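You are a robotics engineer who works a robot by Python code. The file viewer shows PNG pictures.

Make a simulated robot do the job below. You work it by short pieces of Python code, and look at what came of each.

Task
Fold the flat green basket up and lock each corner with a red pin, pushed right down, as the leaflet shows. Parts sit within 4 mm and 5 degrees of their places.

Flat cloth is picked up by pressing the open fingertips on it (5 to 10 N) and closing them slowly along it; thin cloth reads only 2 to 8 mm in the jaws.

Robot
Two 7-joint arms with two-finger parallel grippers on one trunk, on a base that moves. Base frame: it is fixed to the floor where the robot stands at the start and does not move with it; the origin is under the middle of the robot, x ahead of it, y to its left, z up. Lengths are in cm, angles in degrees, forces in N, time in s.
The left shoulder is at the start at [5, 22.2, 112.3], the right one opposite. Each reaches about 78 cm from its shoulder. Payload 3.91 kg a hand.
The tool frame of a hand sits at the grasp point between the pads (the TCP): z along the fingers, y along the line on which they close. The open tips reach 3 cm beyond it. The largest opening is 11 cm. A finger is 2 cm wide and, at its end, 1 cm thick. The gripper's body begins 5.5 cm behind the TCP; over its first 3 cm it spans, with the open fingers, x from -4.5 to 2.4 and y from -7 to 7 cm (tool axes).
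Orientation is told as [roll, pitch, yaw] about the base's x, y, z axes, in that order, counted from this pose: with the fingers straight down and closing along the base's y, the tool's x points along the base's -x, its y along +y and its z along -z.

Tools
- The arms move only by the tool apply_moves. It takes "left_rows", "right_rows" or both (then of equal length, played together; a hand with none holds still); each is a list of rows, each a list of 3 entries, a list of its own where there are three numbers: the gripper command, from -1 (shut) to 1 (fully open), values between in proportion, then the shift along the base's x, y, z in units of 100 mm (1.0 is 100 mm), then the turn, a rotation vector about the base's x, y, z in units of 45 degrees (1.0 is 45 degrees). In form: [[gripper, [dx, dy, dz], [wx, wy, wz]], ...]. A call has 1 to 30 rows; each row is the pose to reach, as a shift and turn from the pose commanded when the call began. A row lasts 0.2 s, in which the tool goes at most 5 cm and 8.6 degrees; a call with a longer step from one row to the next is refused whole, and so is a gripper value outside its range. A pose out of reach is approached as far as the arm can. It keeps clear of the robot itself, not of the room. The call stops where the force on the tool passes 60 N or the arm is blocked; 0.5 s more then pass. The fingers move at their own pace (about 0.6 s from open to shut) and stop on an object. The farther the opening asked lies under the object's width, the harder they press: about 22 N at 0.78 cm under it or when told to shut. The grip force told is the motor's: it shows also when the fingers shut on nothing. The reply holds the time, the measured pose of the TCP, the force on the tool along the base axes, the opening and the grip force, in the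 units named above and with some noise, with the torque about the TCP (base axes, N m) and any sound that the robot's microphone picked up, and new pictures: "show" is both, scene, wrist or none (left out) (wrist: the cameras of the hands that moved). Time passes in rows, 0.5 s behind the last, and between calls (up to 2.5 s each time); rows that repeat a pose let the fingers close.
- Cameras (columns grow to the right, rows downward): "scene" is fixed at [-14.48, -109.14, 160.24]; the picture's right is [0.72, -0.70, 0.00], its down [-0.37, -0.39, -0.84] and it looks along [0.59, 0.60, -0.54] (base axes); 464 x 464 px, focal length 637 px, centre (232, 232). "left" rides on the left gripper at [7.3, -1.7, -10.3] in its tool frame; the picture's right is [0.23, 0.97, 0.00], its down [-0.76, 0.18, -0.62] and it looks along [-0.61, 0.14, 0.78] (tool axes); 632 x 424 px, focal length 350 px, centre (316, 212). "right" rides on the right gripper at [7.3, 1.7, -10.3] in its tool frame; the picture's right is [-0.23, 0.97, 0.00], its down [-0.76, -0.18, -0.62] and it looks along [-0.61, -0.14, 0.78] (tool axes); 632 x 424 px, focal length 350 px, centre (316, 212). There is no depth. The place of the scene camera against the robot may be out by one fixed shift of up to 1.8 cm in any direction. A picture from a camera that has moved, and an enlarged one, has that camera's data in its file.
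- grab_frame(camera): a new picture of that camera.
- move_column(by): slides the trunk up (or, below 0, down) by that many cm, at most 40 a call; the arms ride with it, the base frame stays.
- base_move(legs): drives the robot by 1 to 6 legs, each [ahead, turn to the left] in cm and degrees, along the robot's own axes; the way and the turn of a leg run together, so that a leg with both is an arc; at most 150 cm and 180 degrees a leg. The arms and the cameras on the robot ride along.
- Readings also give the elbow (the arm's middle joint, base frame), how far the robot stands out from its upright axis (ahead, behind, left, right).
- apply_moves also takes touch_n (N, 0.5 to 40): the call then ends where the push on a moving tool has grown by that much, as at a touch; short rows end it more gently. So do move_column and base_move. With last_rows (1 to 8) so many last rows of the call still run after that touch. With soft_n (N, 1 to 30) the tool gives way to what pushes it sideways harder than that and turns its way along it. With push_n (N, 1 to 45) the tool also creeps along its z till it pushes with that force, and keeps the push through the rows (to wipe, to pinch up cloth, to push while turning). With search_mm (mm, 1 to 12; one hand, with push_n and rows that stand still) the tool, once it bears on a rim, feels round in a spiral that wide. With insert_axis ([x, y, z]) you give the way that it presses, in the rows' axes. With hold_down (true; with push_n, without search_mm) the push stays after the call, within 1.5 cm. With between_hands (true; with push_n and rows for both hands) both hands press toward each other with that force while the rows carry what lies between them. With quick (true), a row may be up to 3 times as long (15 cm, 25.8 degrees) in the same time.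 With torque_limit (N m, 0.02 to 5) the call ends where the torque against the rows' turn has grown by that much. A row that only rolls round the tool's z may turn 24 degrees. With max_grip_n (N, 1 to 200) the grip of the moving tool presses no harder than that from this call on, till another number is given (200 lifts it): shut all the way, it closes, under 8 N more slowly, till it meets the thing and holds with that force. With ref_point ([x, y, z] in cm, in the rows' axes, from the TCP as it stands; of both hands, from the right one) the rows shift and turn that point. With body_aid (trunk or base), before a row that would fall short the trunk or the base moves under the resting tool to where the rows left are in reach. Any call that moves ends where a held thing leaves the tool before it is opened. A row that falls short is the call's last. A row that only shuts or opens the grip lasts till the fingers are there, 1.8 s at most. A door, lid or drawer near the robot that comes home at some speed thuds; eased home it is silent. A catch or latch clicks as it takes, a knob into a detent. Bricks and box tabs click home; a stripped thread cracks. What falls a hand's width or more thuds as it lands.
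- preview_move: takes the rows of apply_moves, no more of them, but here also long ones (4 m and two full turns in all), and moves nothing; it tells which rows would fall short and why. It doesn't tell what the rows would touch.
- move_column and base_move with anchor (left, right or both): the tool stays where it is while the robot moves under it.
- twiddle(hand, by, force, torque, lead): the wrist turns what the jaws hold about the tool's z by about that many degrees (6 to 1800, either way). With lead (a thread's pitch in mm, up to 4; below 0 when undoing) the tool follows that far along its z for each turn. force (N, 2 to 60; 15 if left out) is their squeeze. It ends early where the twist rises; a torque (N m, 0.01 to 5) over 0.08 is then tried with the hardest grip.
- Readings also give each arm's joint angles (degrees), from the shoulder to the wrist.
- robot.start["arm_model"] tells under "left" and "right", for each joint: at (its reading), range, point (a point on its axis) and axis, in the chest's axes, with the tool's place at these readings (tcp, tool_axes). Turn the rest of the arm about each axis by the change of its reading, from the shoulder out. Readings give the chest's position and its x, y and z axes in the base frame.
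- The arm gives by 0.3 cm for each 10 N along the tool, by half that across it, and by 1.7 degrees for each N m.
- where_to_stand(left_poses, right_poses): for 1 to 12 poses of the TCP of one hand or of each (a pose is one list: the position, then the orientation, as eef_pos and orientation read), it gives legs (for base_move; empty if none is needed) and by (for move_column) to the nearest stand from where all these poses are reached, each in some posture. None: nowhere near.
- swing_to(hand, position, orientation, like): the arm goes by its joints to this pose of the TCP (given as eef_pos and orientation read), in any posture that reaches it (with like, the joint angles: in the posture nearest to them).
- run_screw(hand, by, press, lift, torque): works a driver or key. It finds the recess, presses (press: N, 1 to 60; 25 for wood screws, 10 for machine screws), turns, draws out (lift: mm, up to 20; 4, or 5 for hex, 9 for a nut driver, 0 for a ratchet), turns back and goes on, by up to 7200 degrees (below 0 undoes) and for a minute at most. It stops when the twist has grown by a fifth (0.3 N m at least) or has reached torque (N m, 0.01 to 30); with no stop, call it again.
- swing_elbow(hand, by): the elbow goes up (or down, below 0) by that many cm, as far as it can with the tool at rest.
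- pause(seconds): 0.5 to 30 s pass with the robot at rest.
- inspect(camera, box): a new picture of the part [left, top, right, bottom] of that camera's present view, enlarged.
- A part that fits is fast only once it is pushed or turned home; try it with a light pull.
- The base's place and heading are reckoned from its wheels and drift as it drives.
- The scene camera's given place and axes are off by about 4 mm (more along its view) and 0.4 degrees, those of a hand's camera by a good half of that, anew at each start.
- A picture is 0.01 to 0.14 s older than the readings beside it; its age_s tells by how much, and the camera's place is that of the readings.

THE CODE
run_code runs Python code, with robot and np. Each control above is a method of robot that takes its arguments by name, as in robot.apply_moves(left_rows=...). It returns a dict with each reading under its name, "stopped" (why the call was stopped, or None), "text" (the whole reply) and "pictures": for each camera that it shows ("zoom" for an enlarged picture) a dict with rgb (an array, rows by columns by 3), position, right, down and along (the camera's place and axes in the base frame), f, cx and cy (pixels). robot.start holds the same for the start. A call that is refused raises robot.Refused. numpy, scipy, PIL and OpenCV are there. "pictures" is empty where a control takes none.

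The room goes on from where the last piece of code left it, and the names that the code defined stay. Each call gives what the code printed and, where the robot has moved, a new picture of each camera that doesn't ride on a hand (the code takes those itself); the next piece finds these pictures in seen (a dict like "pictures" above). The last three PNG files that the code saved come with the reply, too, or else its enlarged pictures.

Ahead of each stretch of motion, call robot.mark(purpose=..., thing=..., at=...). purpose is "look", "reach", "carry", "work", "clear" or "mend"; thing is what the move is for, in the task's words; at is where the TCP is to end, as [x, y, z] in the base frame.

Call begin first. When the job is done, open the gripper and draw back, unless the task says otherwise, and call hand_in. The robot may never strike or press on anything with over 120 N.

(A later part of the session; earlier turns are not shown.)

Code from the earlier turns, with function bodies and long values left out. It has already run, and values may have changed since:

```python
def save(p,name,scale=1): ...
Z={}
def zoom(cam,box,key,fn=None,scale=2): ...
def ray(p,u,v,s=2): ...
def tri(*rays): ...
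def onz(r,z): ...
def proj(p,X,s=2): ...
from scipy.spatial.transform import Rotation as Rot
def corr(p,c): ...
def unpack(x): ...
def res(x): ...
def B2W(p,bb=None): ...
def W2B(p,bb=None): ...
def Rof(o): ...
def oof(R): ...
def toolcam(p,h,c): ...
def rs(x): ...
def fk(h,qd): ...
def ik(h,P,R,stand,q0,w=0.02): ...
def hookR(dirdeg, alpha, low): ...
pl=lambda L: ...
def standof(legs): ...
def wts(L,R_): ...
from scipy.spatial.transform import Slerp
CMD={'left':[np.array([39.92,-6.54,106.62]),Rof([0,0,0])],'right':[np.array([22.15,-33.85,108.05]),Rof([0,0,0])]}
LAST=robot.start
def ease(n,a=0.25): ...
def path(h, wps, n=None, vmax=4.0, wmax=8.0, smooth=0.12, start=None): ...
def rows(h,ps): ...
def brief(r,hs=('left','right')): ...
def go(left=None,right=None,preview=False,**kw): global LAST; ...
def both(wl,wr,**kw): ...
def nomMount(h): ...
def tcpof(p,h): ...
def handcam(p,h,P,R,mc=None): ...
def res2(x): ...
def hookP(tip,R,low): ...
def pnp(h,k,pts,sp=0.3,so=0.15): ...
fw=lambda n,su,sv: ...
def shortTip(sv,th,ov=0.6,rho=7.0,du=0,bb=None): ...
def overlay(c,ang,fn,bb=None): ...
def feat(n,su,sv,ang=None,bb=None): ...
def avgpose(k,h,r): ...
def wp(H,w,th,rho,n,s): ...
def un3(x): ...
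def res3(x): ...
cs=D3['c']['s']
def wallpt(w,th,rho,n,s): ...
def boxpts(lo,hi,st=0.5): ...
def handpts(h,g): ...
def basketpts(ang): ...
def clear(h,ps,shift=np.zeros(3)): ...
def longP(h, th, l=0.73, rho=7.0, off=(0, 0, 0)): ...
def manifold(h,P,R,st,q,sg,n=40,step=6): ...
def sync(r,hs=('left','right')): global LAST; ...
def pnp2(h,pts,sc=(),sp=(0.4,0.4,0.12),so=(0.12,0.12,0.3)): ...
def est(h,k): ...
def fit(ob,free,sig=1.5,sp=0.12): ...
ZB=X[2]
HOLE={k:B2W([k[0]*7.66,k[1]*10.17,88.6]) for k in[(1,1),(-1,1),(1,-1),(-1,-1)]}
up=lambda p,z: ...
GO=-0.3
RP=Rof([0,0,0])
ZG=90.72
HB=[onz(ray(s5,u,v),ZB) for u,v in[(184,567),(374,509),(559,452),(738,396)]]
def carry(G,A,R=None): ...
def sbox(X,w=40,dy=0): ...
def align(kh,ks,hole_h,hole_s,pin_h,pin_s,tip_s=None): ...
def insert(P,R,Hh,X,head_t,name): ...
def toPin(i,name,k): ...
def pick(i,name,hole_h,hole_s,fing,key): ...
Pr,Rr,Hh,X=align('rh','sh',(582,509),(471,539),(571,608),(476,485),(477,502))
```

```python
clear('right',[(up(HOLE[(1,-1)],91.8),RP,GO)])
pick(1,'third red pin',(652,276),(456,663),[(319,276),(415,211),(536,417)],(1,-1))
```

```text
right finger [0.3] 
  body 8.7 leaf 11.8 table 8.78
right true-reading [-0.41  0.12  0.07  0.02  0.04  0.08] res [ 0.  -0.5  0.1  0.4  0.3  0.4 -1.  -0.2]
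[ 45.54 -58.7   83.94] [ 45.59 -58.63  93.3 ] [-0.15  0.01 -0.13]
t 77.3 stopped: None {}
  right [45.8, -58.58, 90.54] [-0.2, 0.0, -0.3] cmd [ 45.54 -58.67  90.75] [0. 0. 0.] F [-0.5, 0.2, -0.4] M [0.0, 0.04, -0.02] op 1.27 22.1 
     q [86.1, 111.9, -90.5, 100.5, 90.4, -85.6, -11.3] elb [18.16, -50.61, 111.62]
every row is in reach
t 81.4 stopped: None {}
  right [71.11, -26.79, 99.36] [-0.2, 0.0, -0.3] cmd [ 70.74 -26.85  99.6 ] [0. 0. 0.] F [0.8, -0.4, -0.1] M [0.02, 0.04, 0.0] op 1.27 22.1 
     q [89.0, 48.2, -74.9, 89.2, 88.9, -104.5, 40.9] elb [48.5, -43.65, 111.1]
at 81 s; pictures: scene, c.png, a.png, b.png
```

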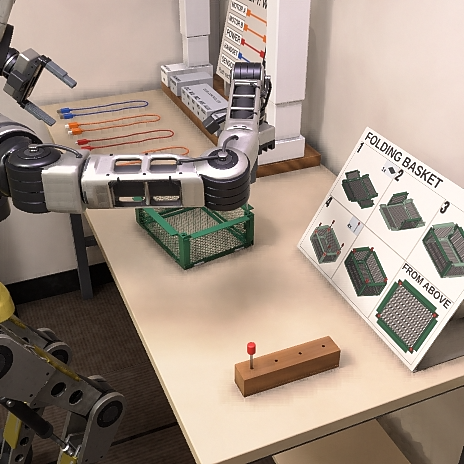

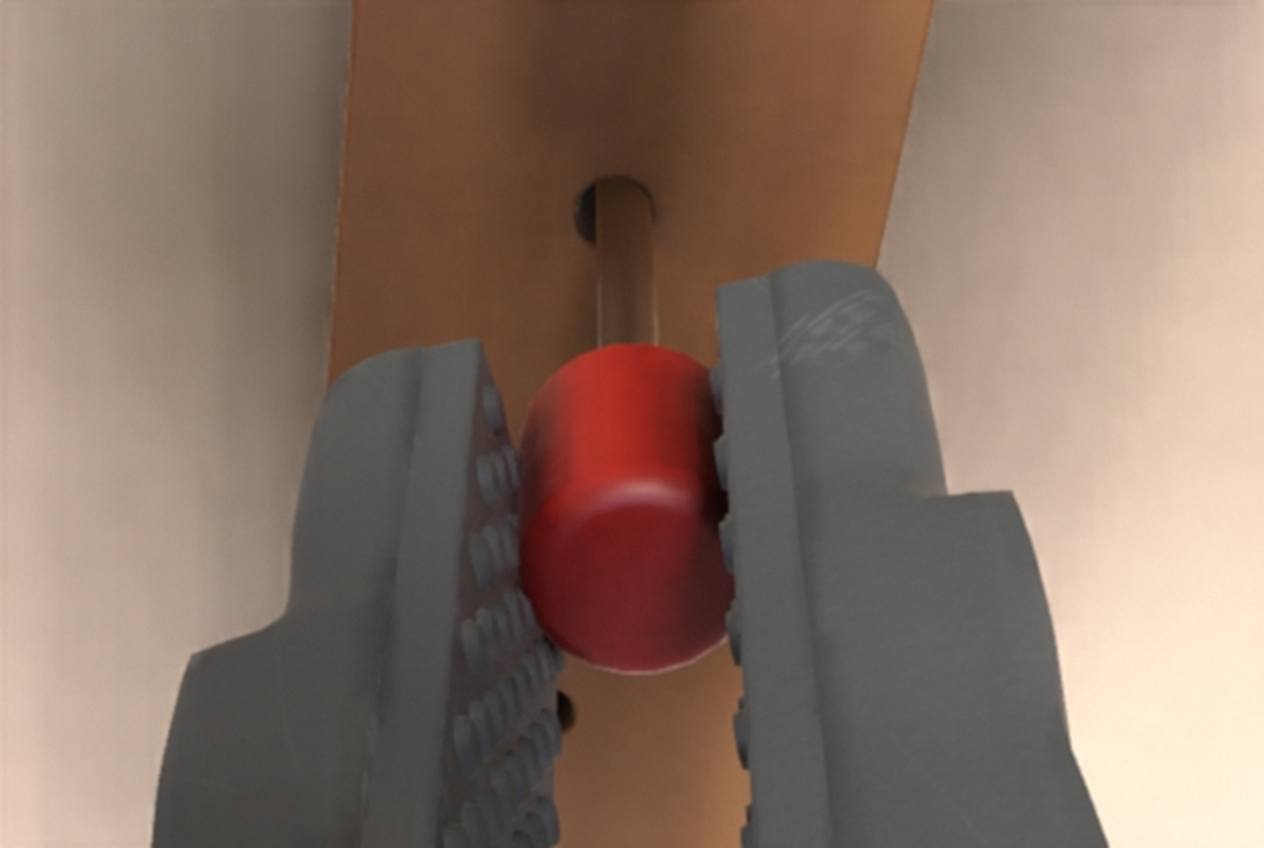

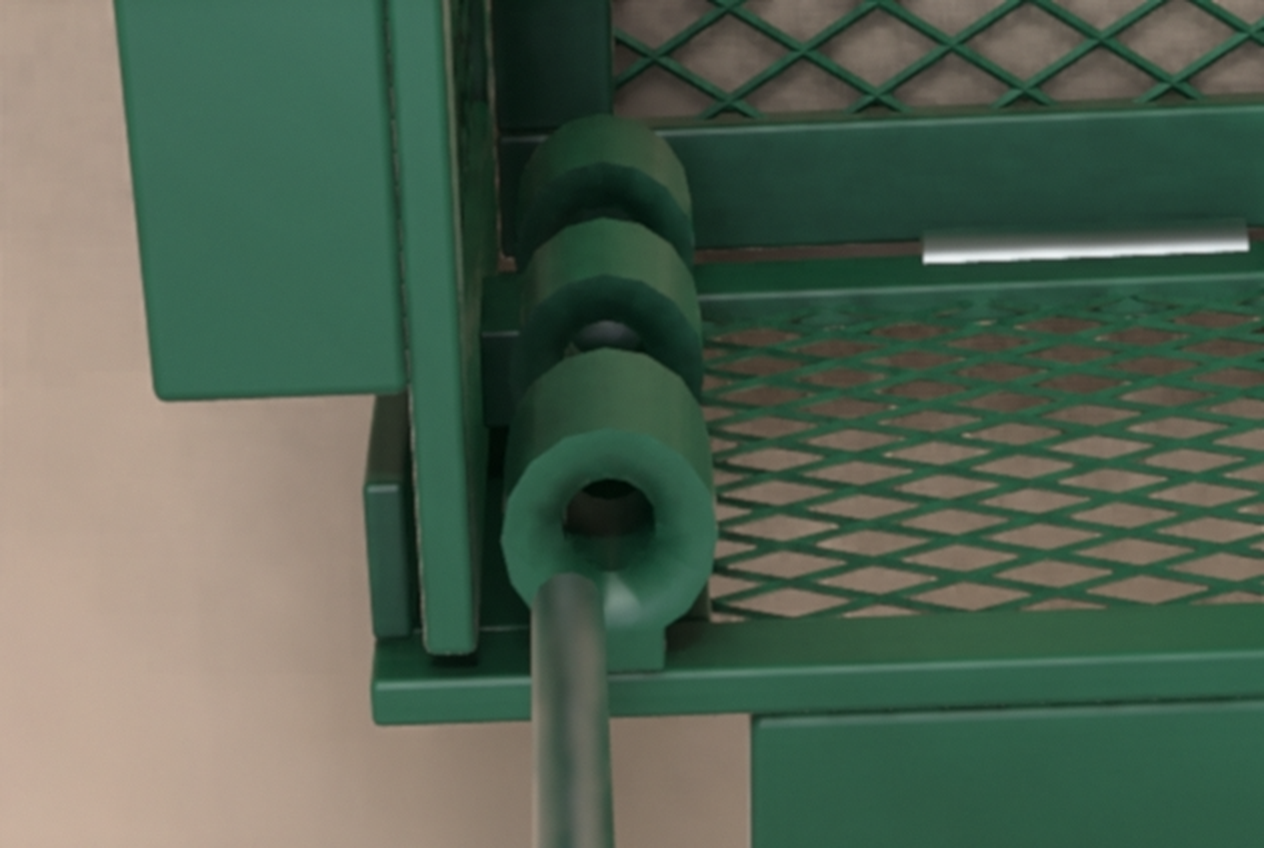

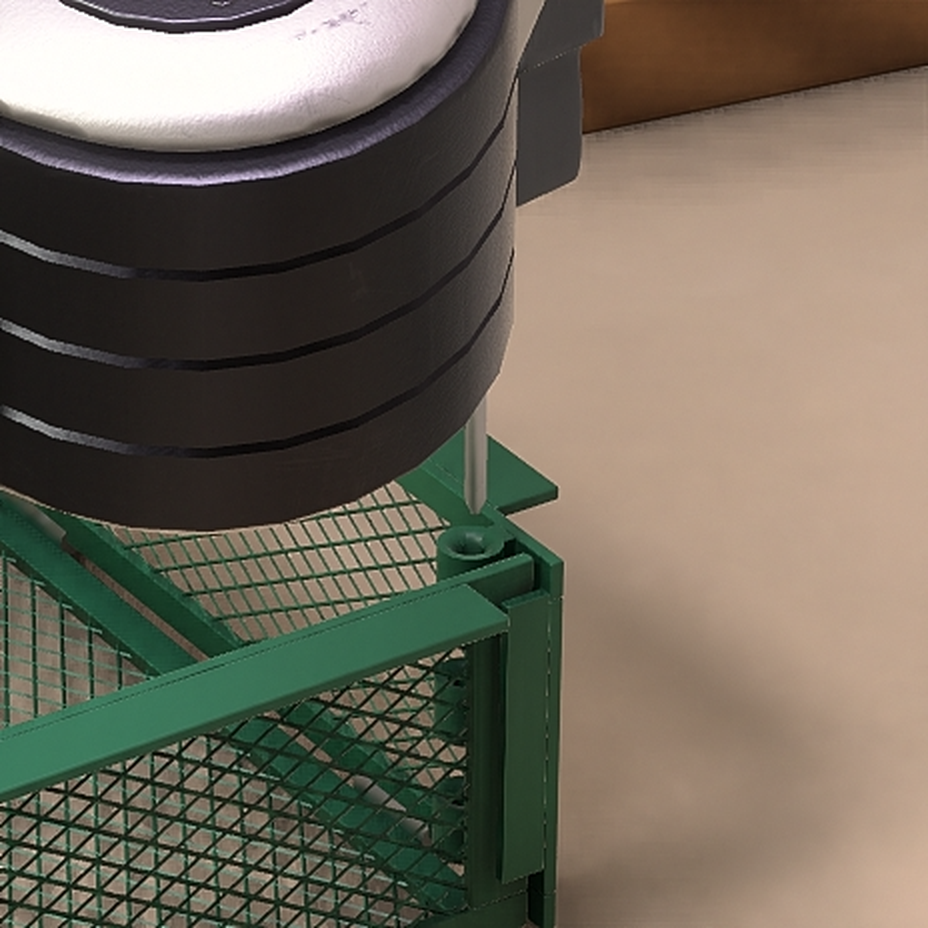

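```python
Pr,Rr,Hh,X=align('rh','sh',(609,538),(470,544),(568,608),(475,498),(475,515))
assert np.linalg.norm((Hh-X)[:2])<0.4
def insert(P,R,Hh,X,head_t,name):
    CMD['right']=[P,R]
    a=P+(Hh-X)*[1,1,0]; e=Hh-R@[head_t[0],head_t[1],0]
    zs=[P[2]+(98.8-P[2])*w for w in(0.2,0.55,1)]+list(np.arange(98.35,92.3,-0.5))+[92.05,91.85,91.7,91.58,91.48,91.38]
    ps=[]
    for i,z in enumerate(zs):
        t=np.clip((98.3-z)/8.1,0,1); q=a+(e-a)*t
        if i==0: q=(q*0.7+P*0.3)
        ps.append((up(q,z),R,-1))
    robot.mark(purpose='work',thing=name+' (push down into the corner)',at=up(e,91.8).tolist())
    return go(right=ps,touch_n=6)
r=insert(Pr,Rr,Hh,X,(0.03,-0.02),'third red pin')
zoom('right',[230,90,410,210],'r17','a.png');zoom('scene',[120,140,270,290],'s22','b.png');
```

```text
right true-reading [-0.42 -0.15 -0.01 -0.    0.01  0.  ] res [-0. -0.]
TCP [ 70.68 -26.97  99.35] [-0.26  0.08 -0.31] hole [ 70.76 -26.82  88.6 ] pin end [ 70.68 -27.03  89.7 ] [0.02, 0.02] in tool [-0.01 -0.02  9.65] need [ 0.08  0.21 -1.1 ]
tip [ 70.68 -27.03  89.33] [-0.01 -0.01 10.01]
t 86.1 stopped: None {}
  right [71.1, -26.67, 91.61] [0.0, 0.0, -0.3] cmd [ 70.79 -26.79  91.38] [-0.26  0.08 -0.31] F [-1.7, 0.9, 4.1] M [0.05, 0.03, 0.03] op 1.27 22.4 
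     q [81.6, 49.5, -78.8, 91.0, 84.6, -95.0, 40.7] elb [47.89, -43.79, 108.47]
at 86 s; pictures: scene, a.png, b.png
```

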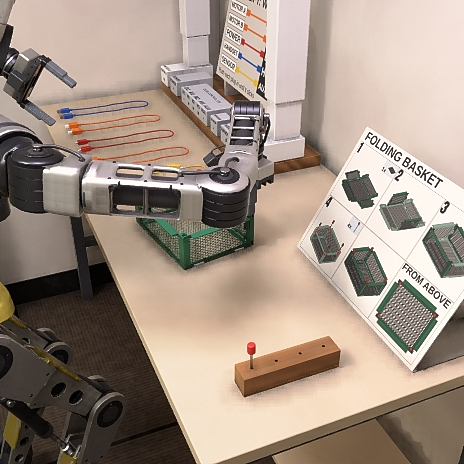

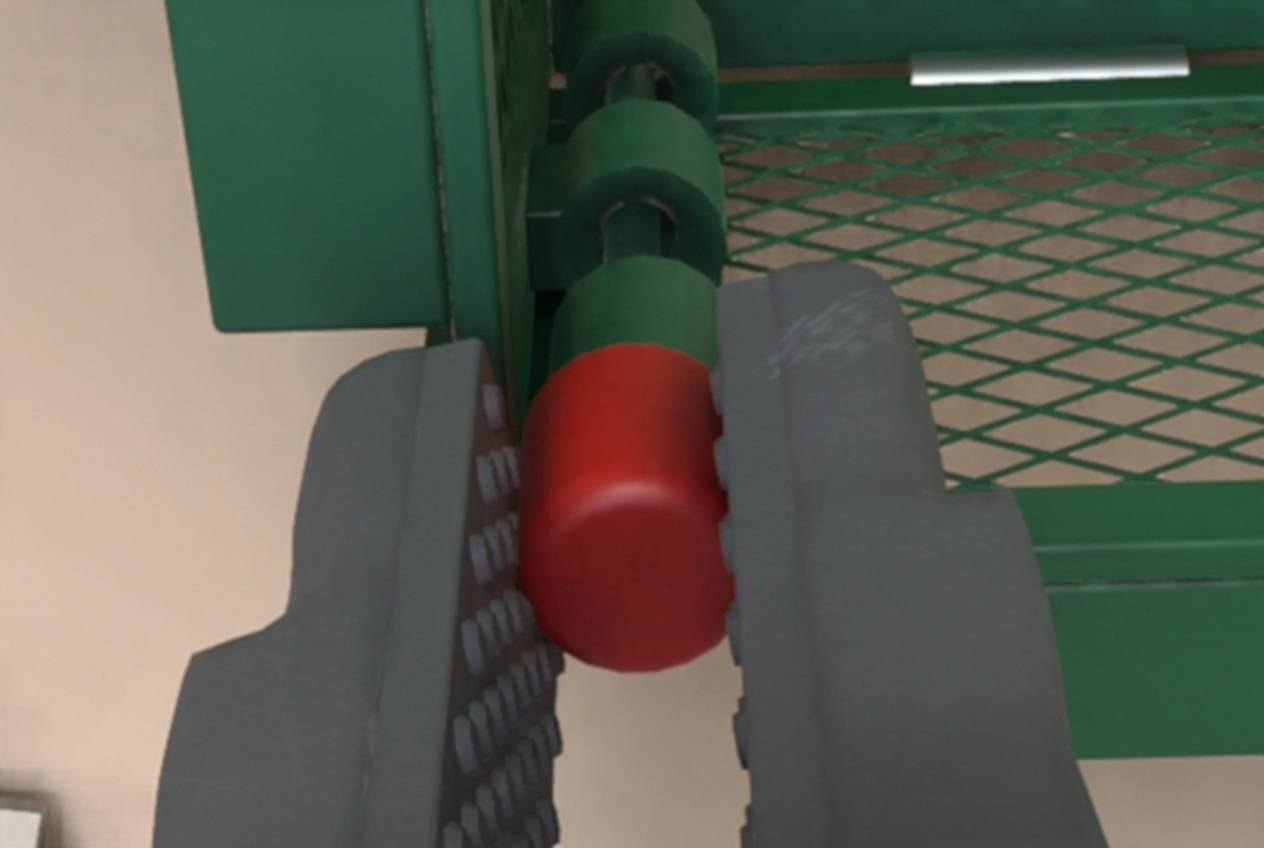

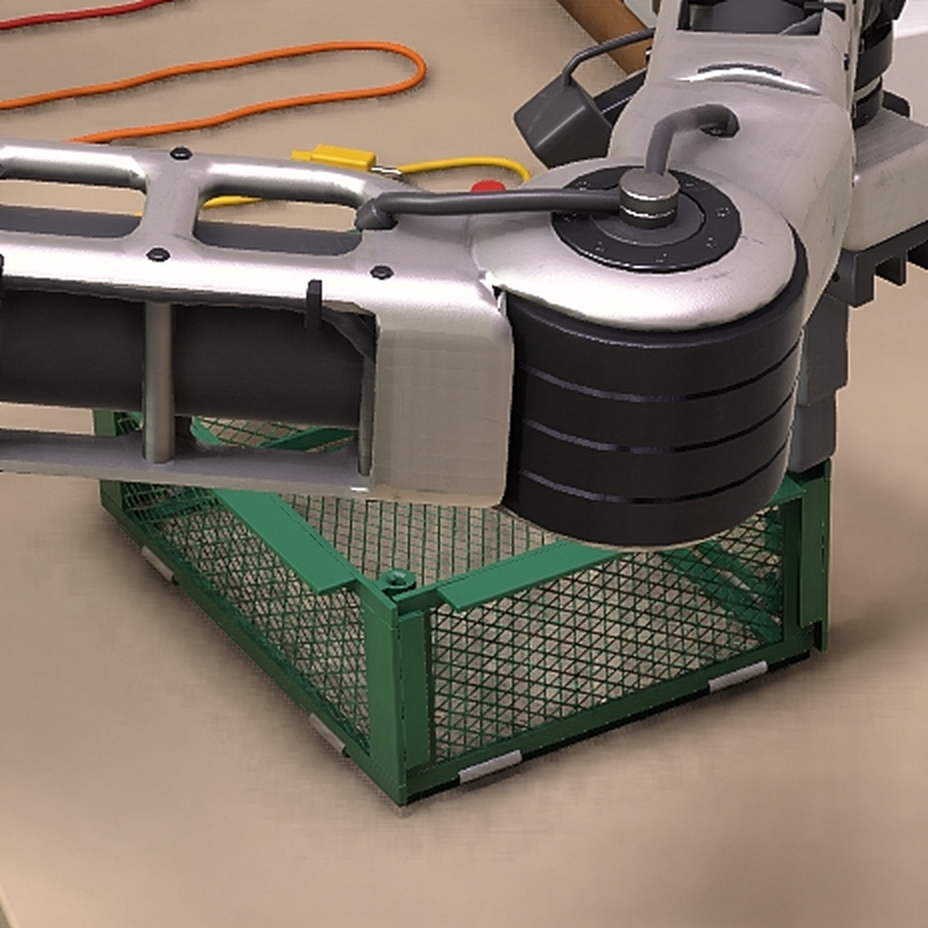

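```python
def toPin(i,name,k,press=0):
    P,R=tcpof(Z[k],'right'); P=(P+LAST['right_eef_pos'])/2+[-0.41,0.08,0]; CMD['right']=[P-[0,0,press],CMD['right'][1]]
    R0_=CMD['right'][1]; A=up(HB[i],93.2)
    p1=[(P,R0_,-0.45),(P+[0,0,0.5],R0_,GO),(P+[0,0,2.2],R0_,GO)]
    d=(A-P)*[1,1,0]; L=np.linalg.norm(d); d/=L
    S_=P+[0,0,2.2]; t=np.linspace(0,1,300)[:,None]; C1=up(P+d*2,98); C2=up(A-d*L*0.12,98)
    Bz=(1-t)**3*S_+3*t*(1-t)**2*C1+3*t*t*(1-t)*C2+t**3*A; s=np.r_[0,np.cumsum(np.linalg.norm(np.diff(Bz,axis=0),axis=1))]
    n=int(np.ceil(s[-1]/4.5))+3; v=np.minimum(1,np.minimum(0.6+0.2*np.arange(n),(np.arange(n)[::-1]+0.5)/4)); ss=np.cumsum(v)/v.sum()
    sl=Slerp([0,1],Rot.from_matrix([R0_,RP]))
    ps=[(np.array([np.interp(x*s[-1],s,Bz[:,k]) for k in range(3)]),sl(min(x,1)).as_matrix(),GO) for x in ss]
    r=go(right=p1+ps,preview=True); assert 'every row' in r['text']
    robot.mark(purpose='clear',thing='red pin in the corner',at=(P+[0,0,2.2]).tolist())
    r=go(right=p1[:1]); assert r['right_opening']>2.2
    robot.mark(purpose='reach',thing=name,at=up(HB[i],ZG).tolist())
    r=go(right=p1[1:]+ps)
    zoom('right',[205,50,425,198],'rp','a.png');zoom('scene',sbox(up(HB[i],87.5),39),'sp','b.png');zoom('left',[180,0,430,168],'lb','c.png')
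toPin(0,'fourth red pin','r17',press=0.15)
```

```text
every row is in reach
t 86.8 stopped: None {}
  right [71.03, -26.83, 91.77] [0.0, 0.0, -0.3] cmd [ 70.69 -26.58  91.7 ] [-0.26  0.08 -0.31] F [-0.1, -0.7, 0.0] M [0.02, -0.01, 0.01] op 3.05 0.0 
     q [81.6, 49.5, -78.7, 90.8, 84.5, -95.1, 40.6] elb [47.89, -43.79, 108.47]
t 90.2 stopped: None {}
  right [41.67, -57.43, 93.03] [0.4, 0.0, 0.3] cmd [ 41.35 -57.07  93.2 ] [0. 0. 0.] F [-0.8, -0.3, -0.7] M [0.03, -0.03, 0.01] op 3.87 0.0 
     q [82.2, 120.4, -84.5, 107.5, 93.6, -87.7, -13.3] elb [13.88, -49.1, 113.17]
at 90 s; pictures: scene, a.png, b.png, c.png
```

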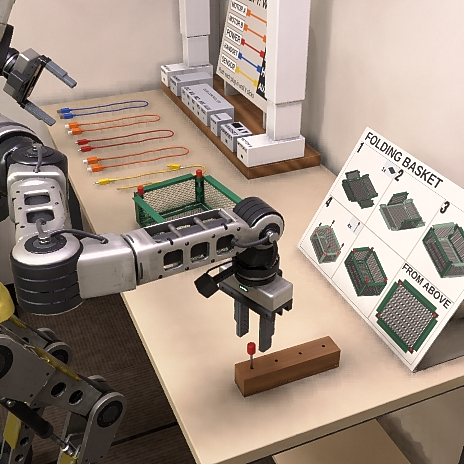

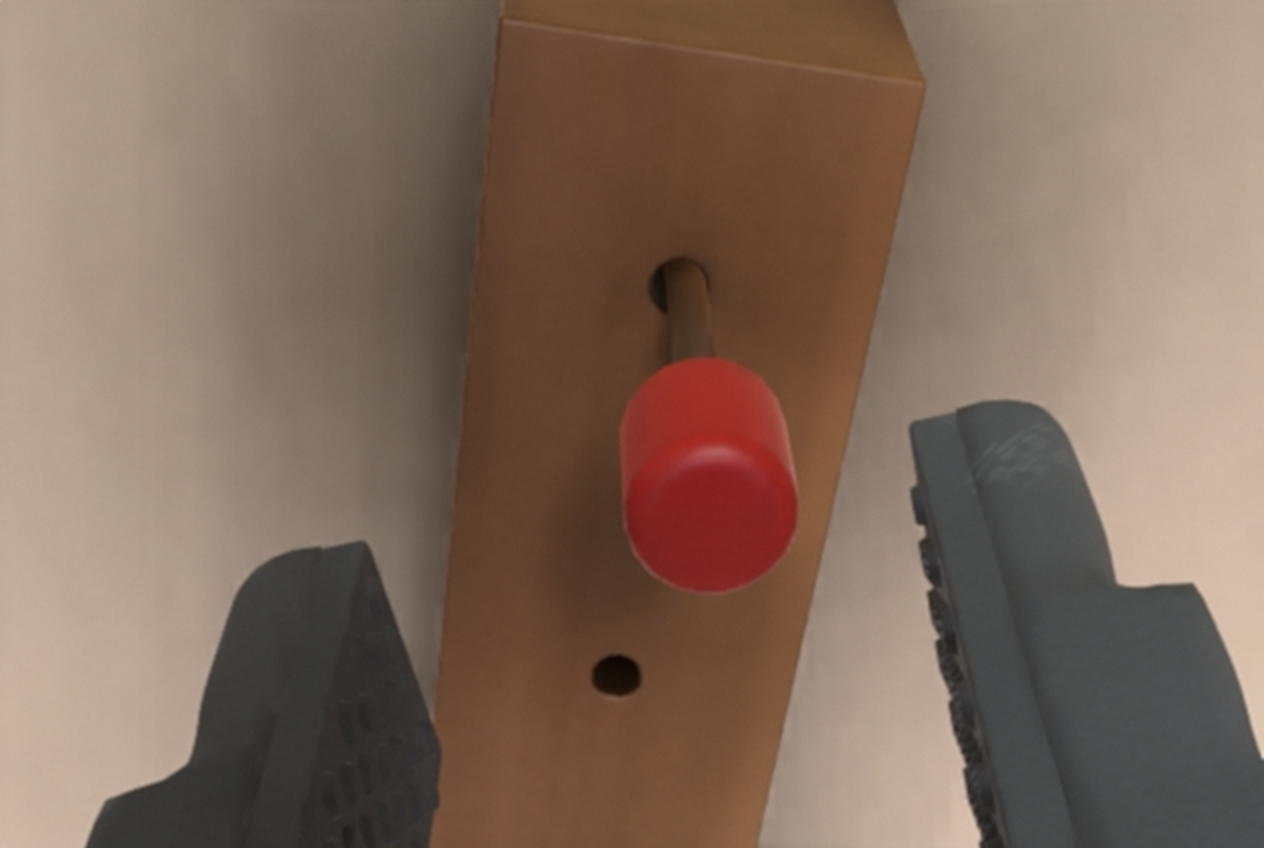

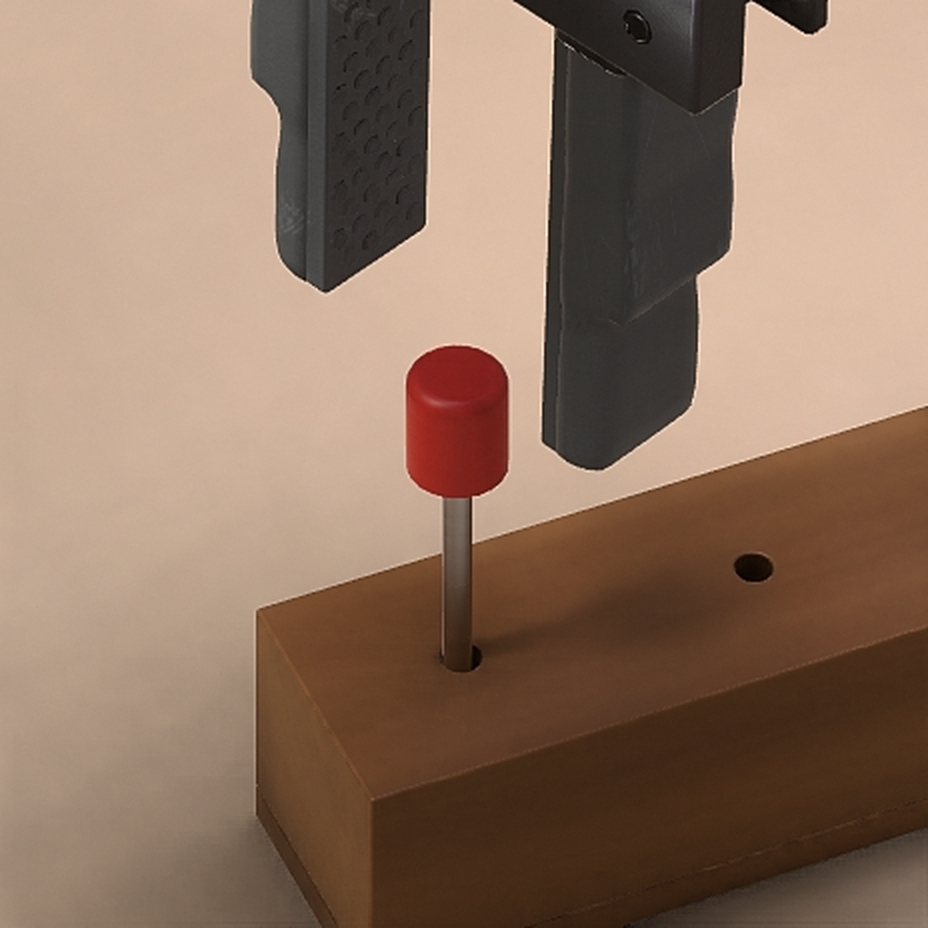

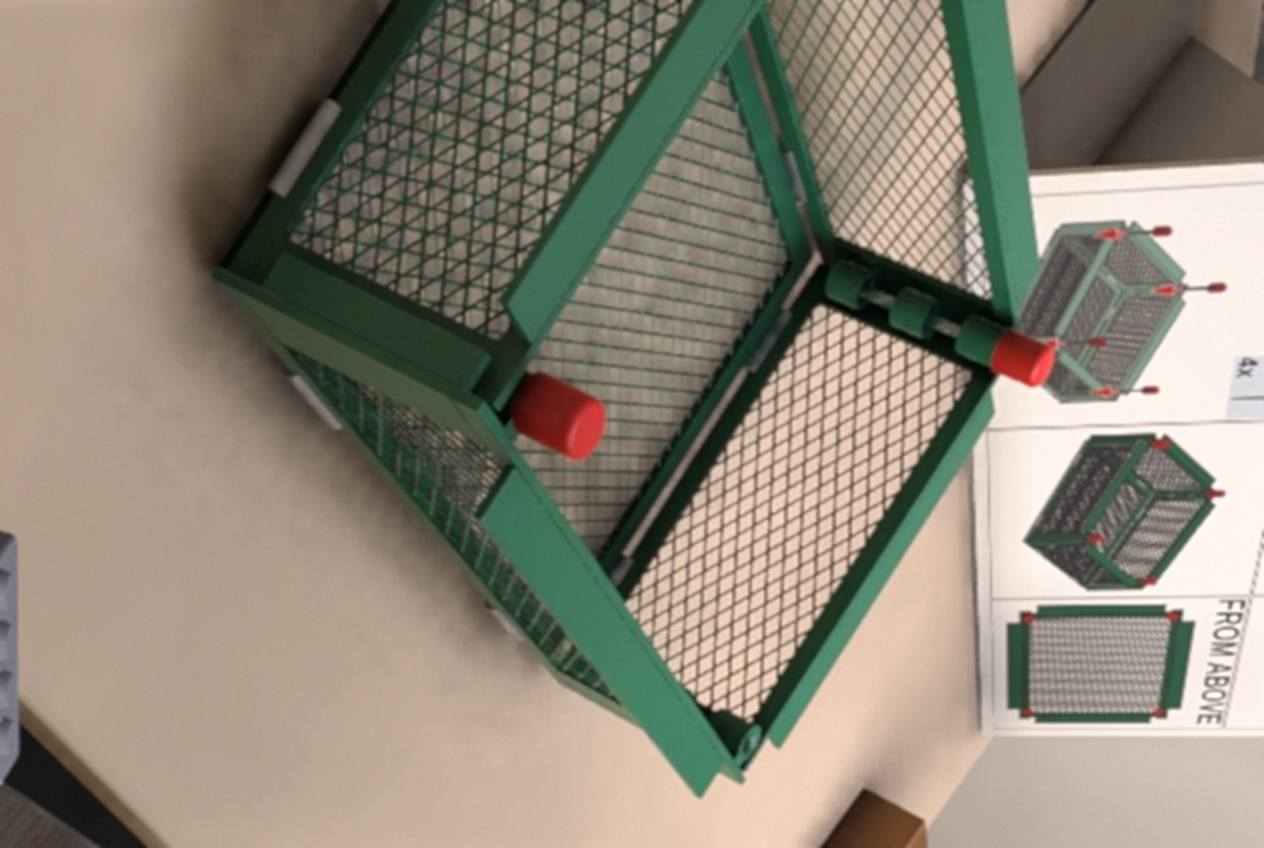

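```python
HOLE[(-1,-1)]=HOLE[(-1,-1)]+[0.05,0.12,0]; ZG=90.76
pick(0,'fourth red pin',(679,285),(461,657),[(325,293),(426,225),(542,440)],(-1,-1))
zoom('left',[290,120,400,194],'lh','c.png');
```

```text
right true-reading [-0.38  0.12  0.02  0.01  0.01  0.13] res [ 0.  -0.1  0.6  0.3  0.4  0.3 -1.1 -0.5]
[ 41.36 -57.05  83.94] [ 41.35 -57.33  93.08] [0.42 0.05 0.41]
t 91.8 stopped: None {}
  right [41.73, -56.93, 90.81] [0.0, -0.2, -0.3] cmd [ 41.36 -57.02  90.79] [0. 0. 0.] F [-0.2, -0.1, -0.6] M [-0.02, -0.01, 0.01] op 1.24 22.0 
     q [81.6, 120.7, -88.3, 108.9, 92.2, -83.1, -11.8] elb [14.06, -49.06, 112.98]
every row is in reach
t 95.6 stopped: None {}
  right [56.24, -23.83, 99.71] [0.0, -0.2, -0.3] cmd [ 55.76 -23.77  99.6 ] [0. 0. 0.] F [-0.5, 0.0, 0.3] M [0.02, -0.01, 0.0] op 1.24 22.5 
     q [84.1, 61.8, -66.0, 126.9, 99.0, -106.7, 65.8] elb [42.92, -47.93, 110.33]
at 96 s; pictures: scene, a.png, b.png, c.png
```

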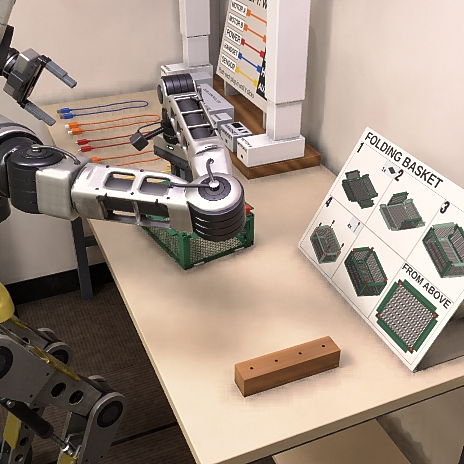

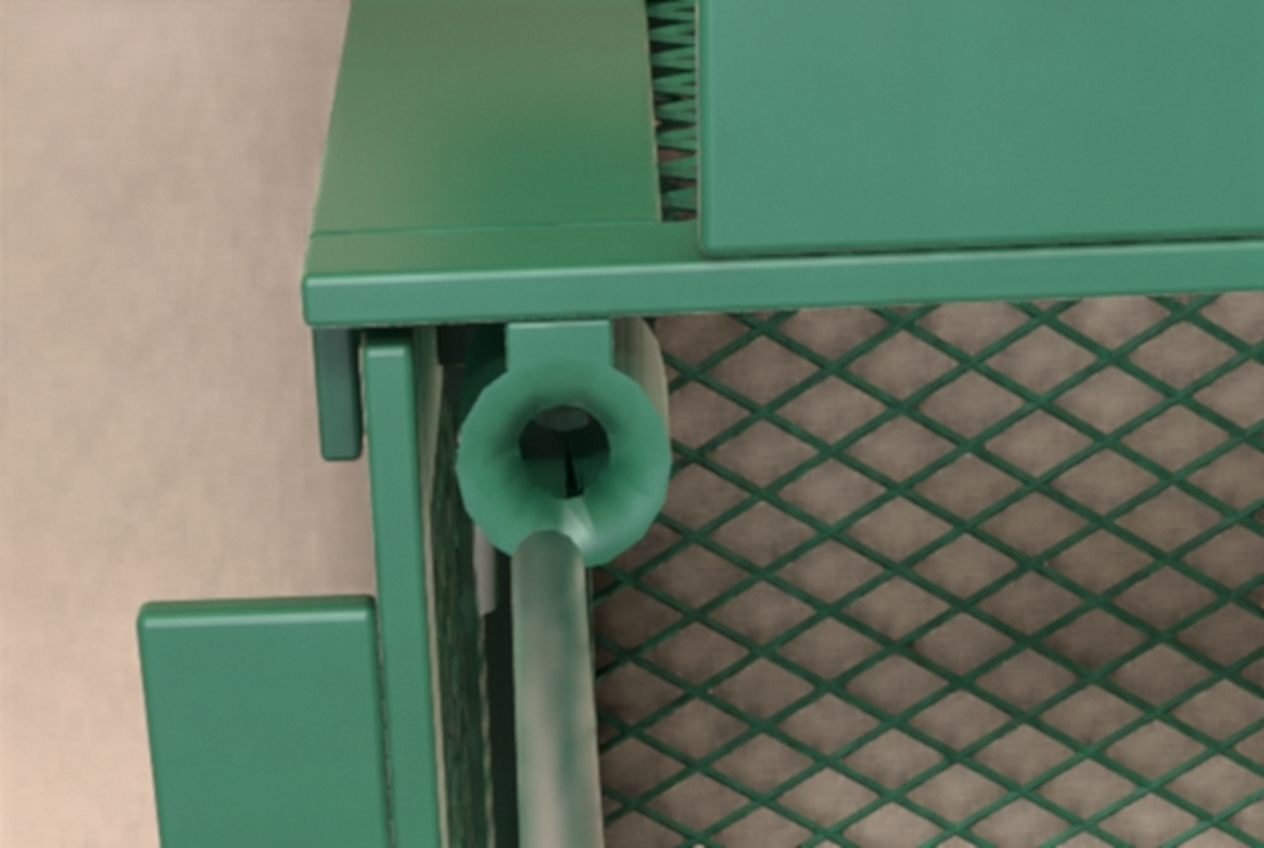

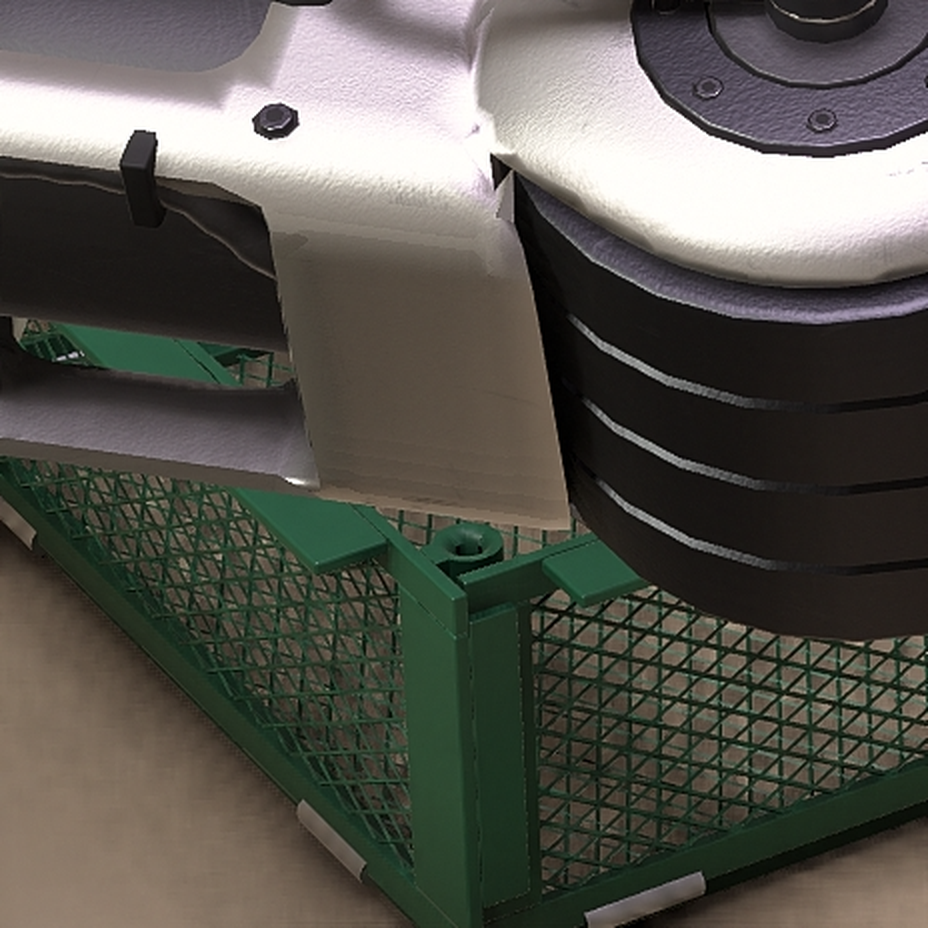

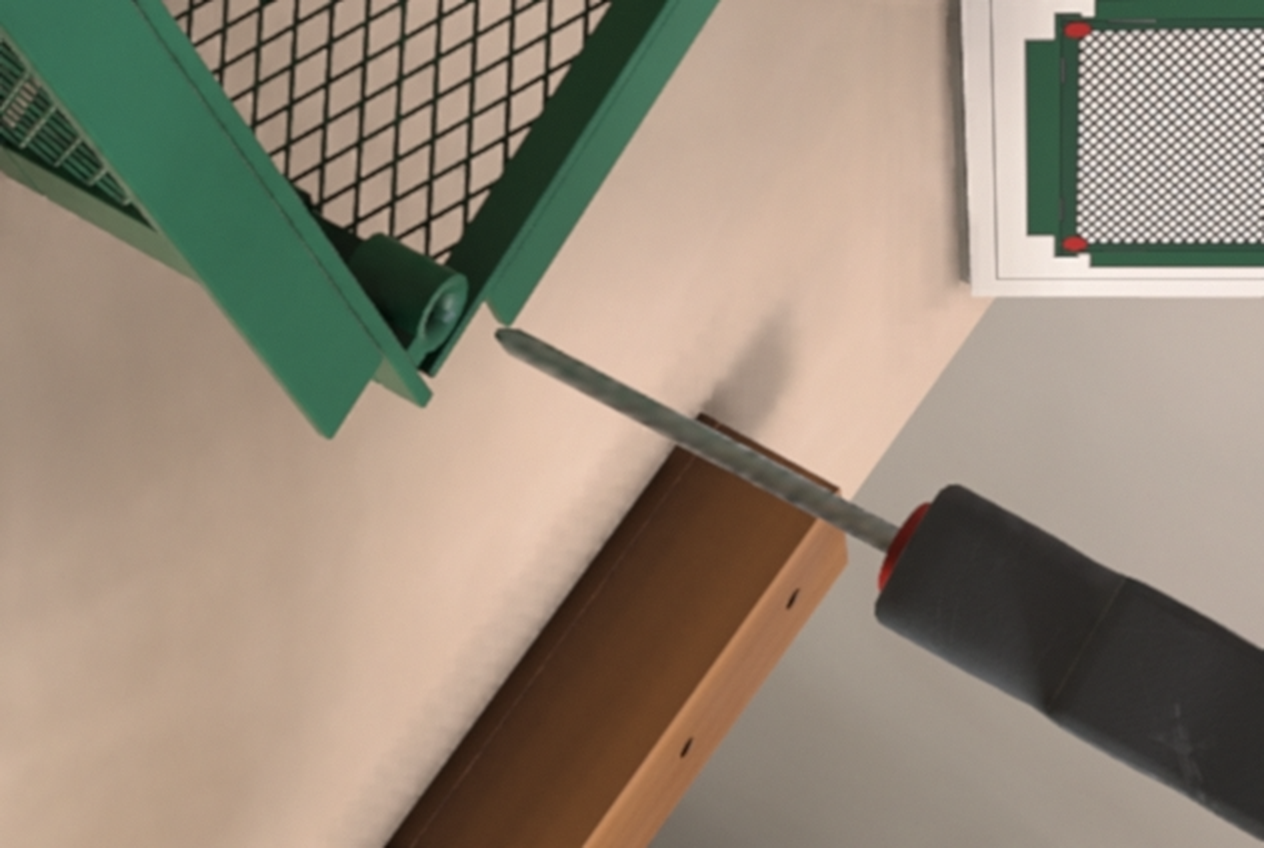

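```python
Hh=onz(ray(corr(Z['sh'],cs),467,543),88.6)
Pr,Rr=pnp2('right',[('rh',Hh,564,464)]); Pl,Rl=pnp2('left',[('lh',Hh,444,313)])
X,e=tri(ray(handcam(Z['rh'],'right',Pr,Rr),548,566),ray(handcam(Z['lh'],'left',Pl,Rl),516,343))
print(Hh,X,e,Rr.T@(X-Pr),'need',Hh-X)
assert np.linalg.norm((Hh-X)[:2])<0.35 and e[0]<0.1
r=insert(Pr,Rr,Hh,X,(0.05,-0.02),'fourth red pin')
zoom('right',[230,90,410,210],'r17','a.png');zoom('scene',[120,140,270,290],'s22','b.png');zoom('left',[290,120,400,194],'lh','c.png');
```

```text
right true-reading [-0.39 -0.05 -0.01 -0.    0.01  0.  ] res [-0. -0.]
left true-reading [-0.23 -0.01  0.   -0.    0.01 -0.1 ] res [-0.  0.]
[ 55.64 -23.79  88.6 ] [ 55.77 -23.92  89.76] [0.01, 0.01] [ 0.11 -0.11 10.  ] need [-0.13  0.13 -1.16]
t 100.0 stopped: stopped in row 20 (right hand): the force on the tool changed by as much as was asked; the commanded pose now lies on the row's line, as far along as the tool got {}
  right [55.95, -23.59, 92.02] [0.0, -0.2, -0.3] cmd [ 55.95 -23.59  92.02] [-0.  -0.2 -0.3] F [0.3, -0.3, 0.5] M [0.02, 0.01, 0.0] op 1.24 21.9 
     q [73.5, 64.1, -71.4, 129.7, 86.5, -97.4, 64.2] elb [41.63, -48.65, 107.33]
at 100 s; pictures: scene, a.png, b.png, c.png
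```

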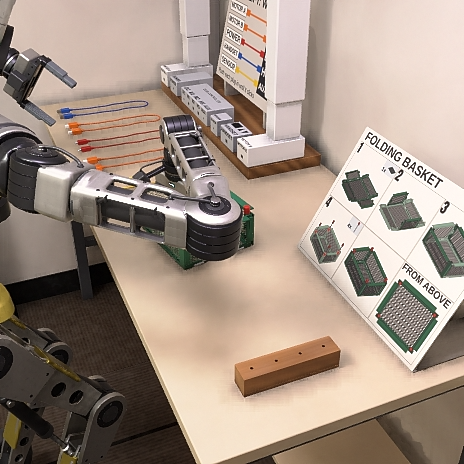

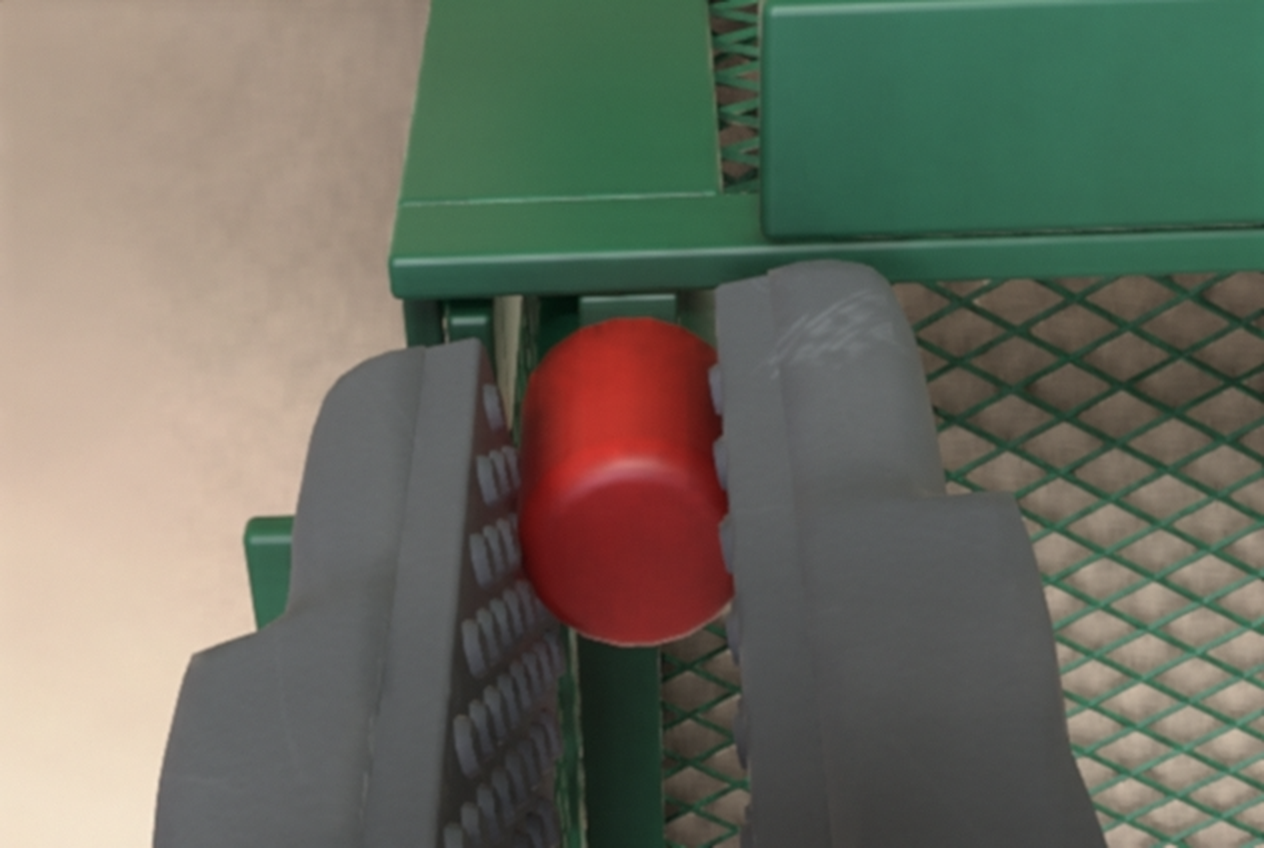

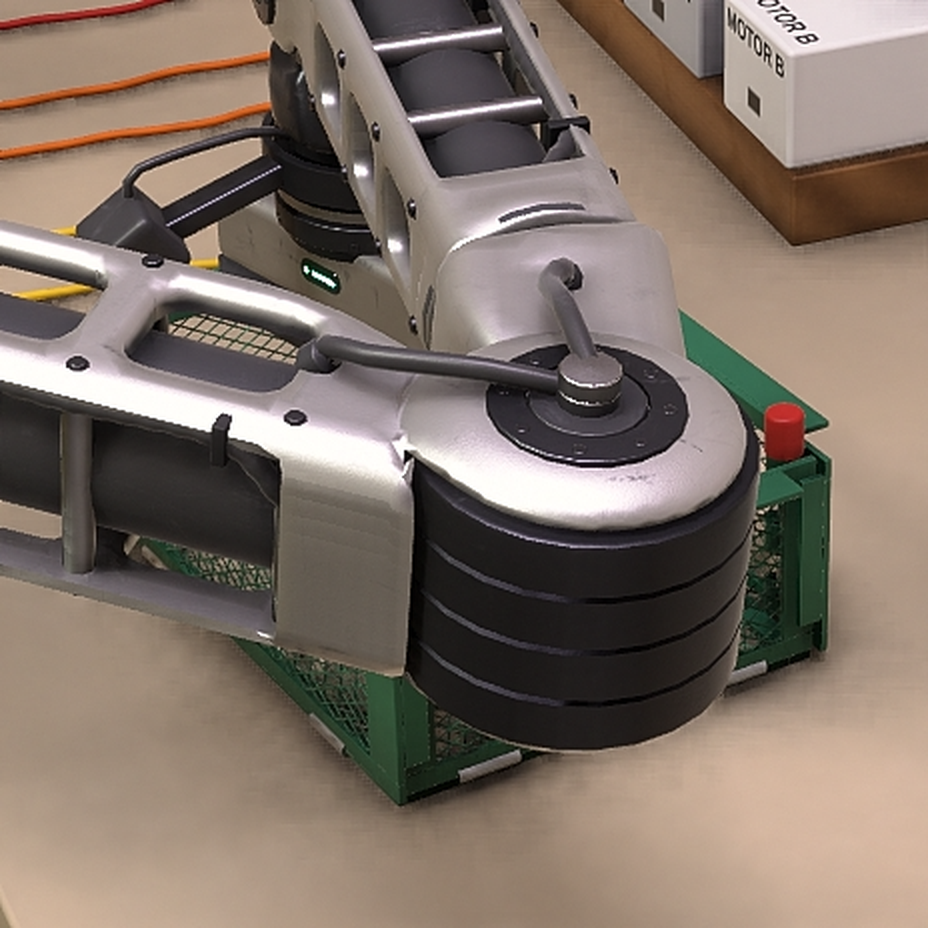

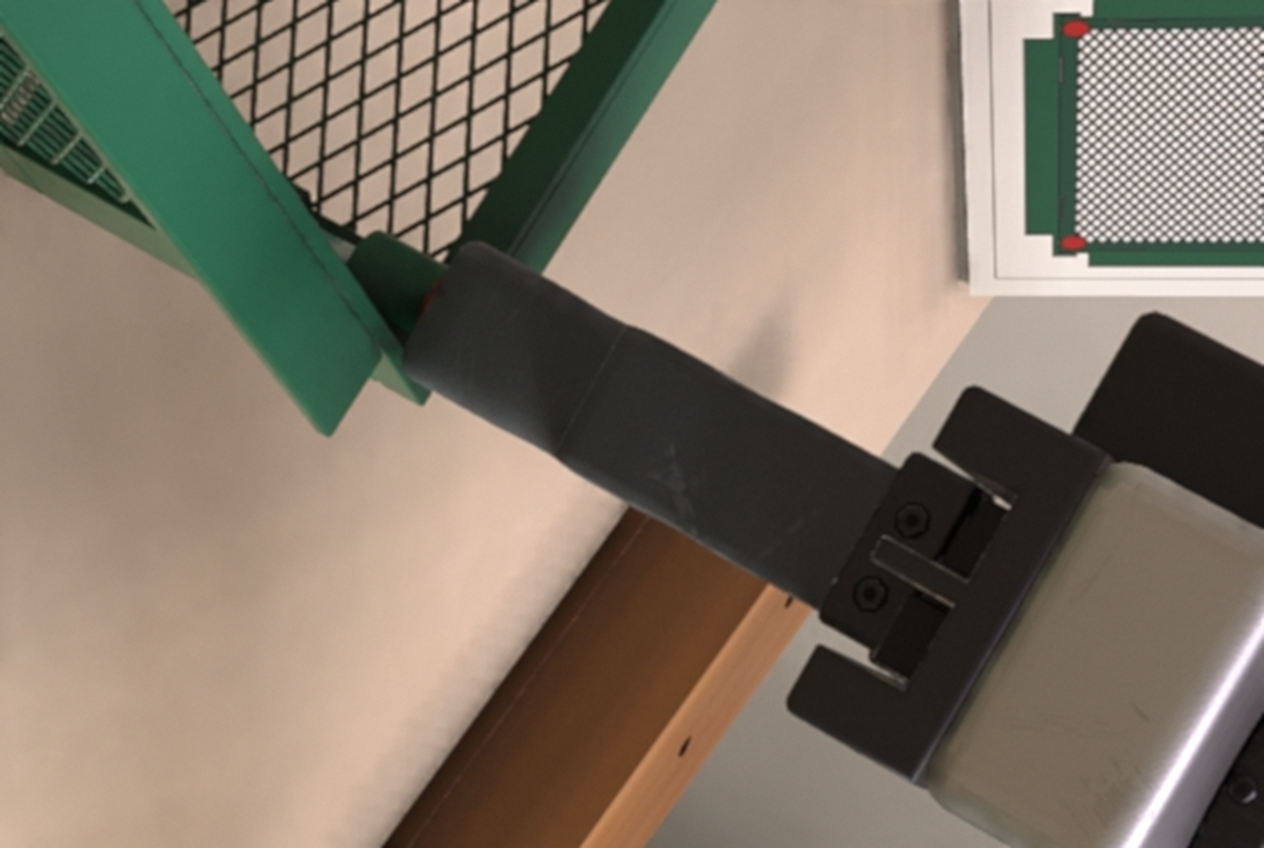

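```python
P,R=CMD['right']; P=P.copy(); E=np.array([53,-27,110.])
p1=[(P,R,-0.45),(P+[0,0,0.5],R,GO),(P+[0,0,2.2],R,GO)]
ps=[(P+[0,0,2.2]+(E-P-[0,0,2.2])*[t*t,t*t,t],R,GO+(1-GO)*t) for t in(0.18,0.4,0.62,0.8,0.93,1)]
r=go(right=p1+ps,preview=True); assert 'every row' in r['text']
robot.mark(purpose='clear',thing='pinned green basket',at=E.tolist())
r=go(right=p1[:1]); assert r['right_opening']>2.2
r=go(right=p1[1:]+ps,show='wrist')
save(r['pictures']['right'],'a.png',2);zoom('scene',[120,140,270,290],'sF','b.png');zoom('left',[180,0,430,168],'lF','c.png');
```

```text
every row is in reach
t 100.6 stopped: None {}
  right [56.11, -23.48, 91.97] [-0.1, -0.2, -0.2] cmd [ 55.95 -23.59  92.02] [-0.  -0.2 -0.3] F [-0.4, 0.6, -0.2] M [-0.02, -0.01, 0.01] op 3.08 0.1 
     q [73.5, 63.9, -71.4, 129.6, 86.5, -97.4, 64.3] elb [41.55, -48.33, 107.19]
t 102.7 stopped: None {}
  right [52.96, -27.3, 109.8] [-0.1, -0.1, -0.2] cmd [ 53. -27. 110.] [-0.  -0.2 -0.3] F [-0.4, -0.3, 0.3] M [-0.04, 0.02, -0.02] op 10.99 0.0 
     q [112.0, 67.7, -75.1, 122.8, 117.9, -114.0, 62.3] elb [39.26, -49.34, 116.76]
at 103 s; pictures: scene, a.png, b.png, c.png
```

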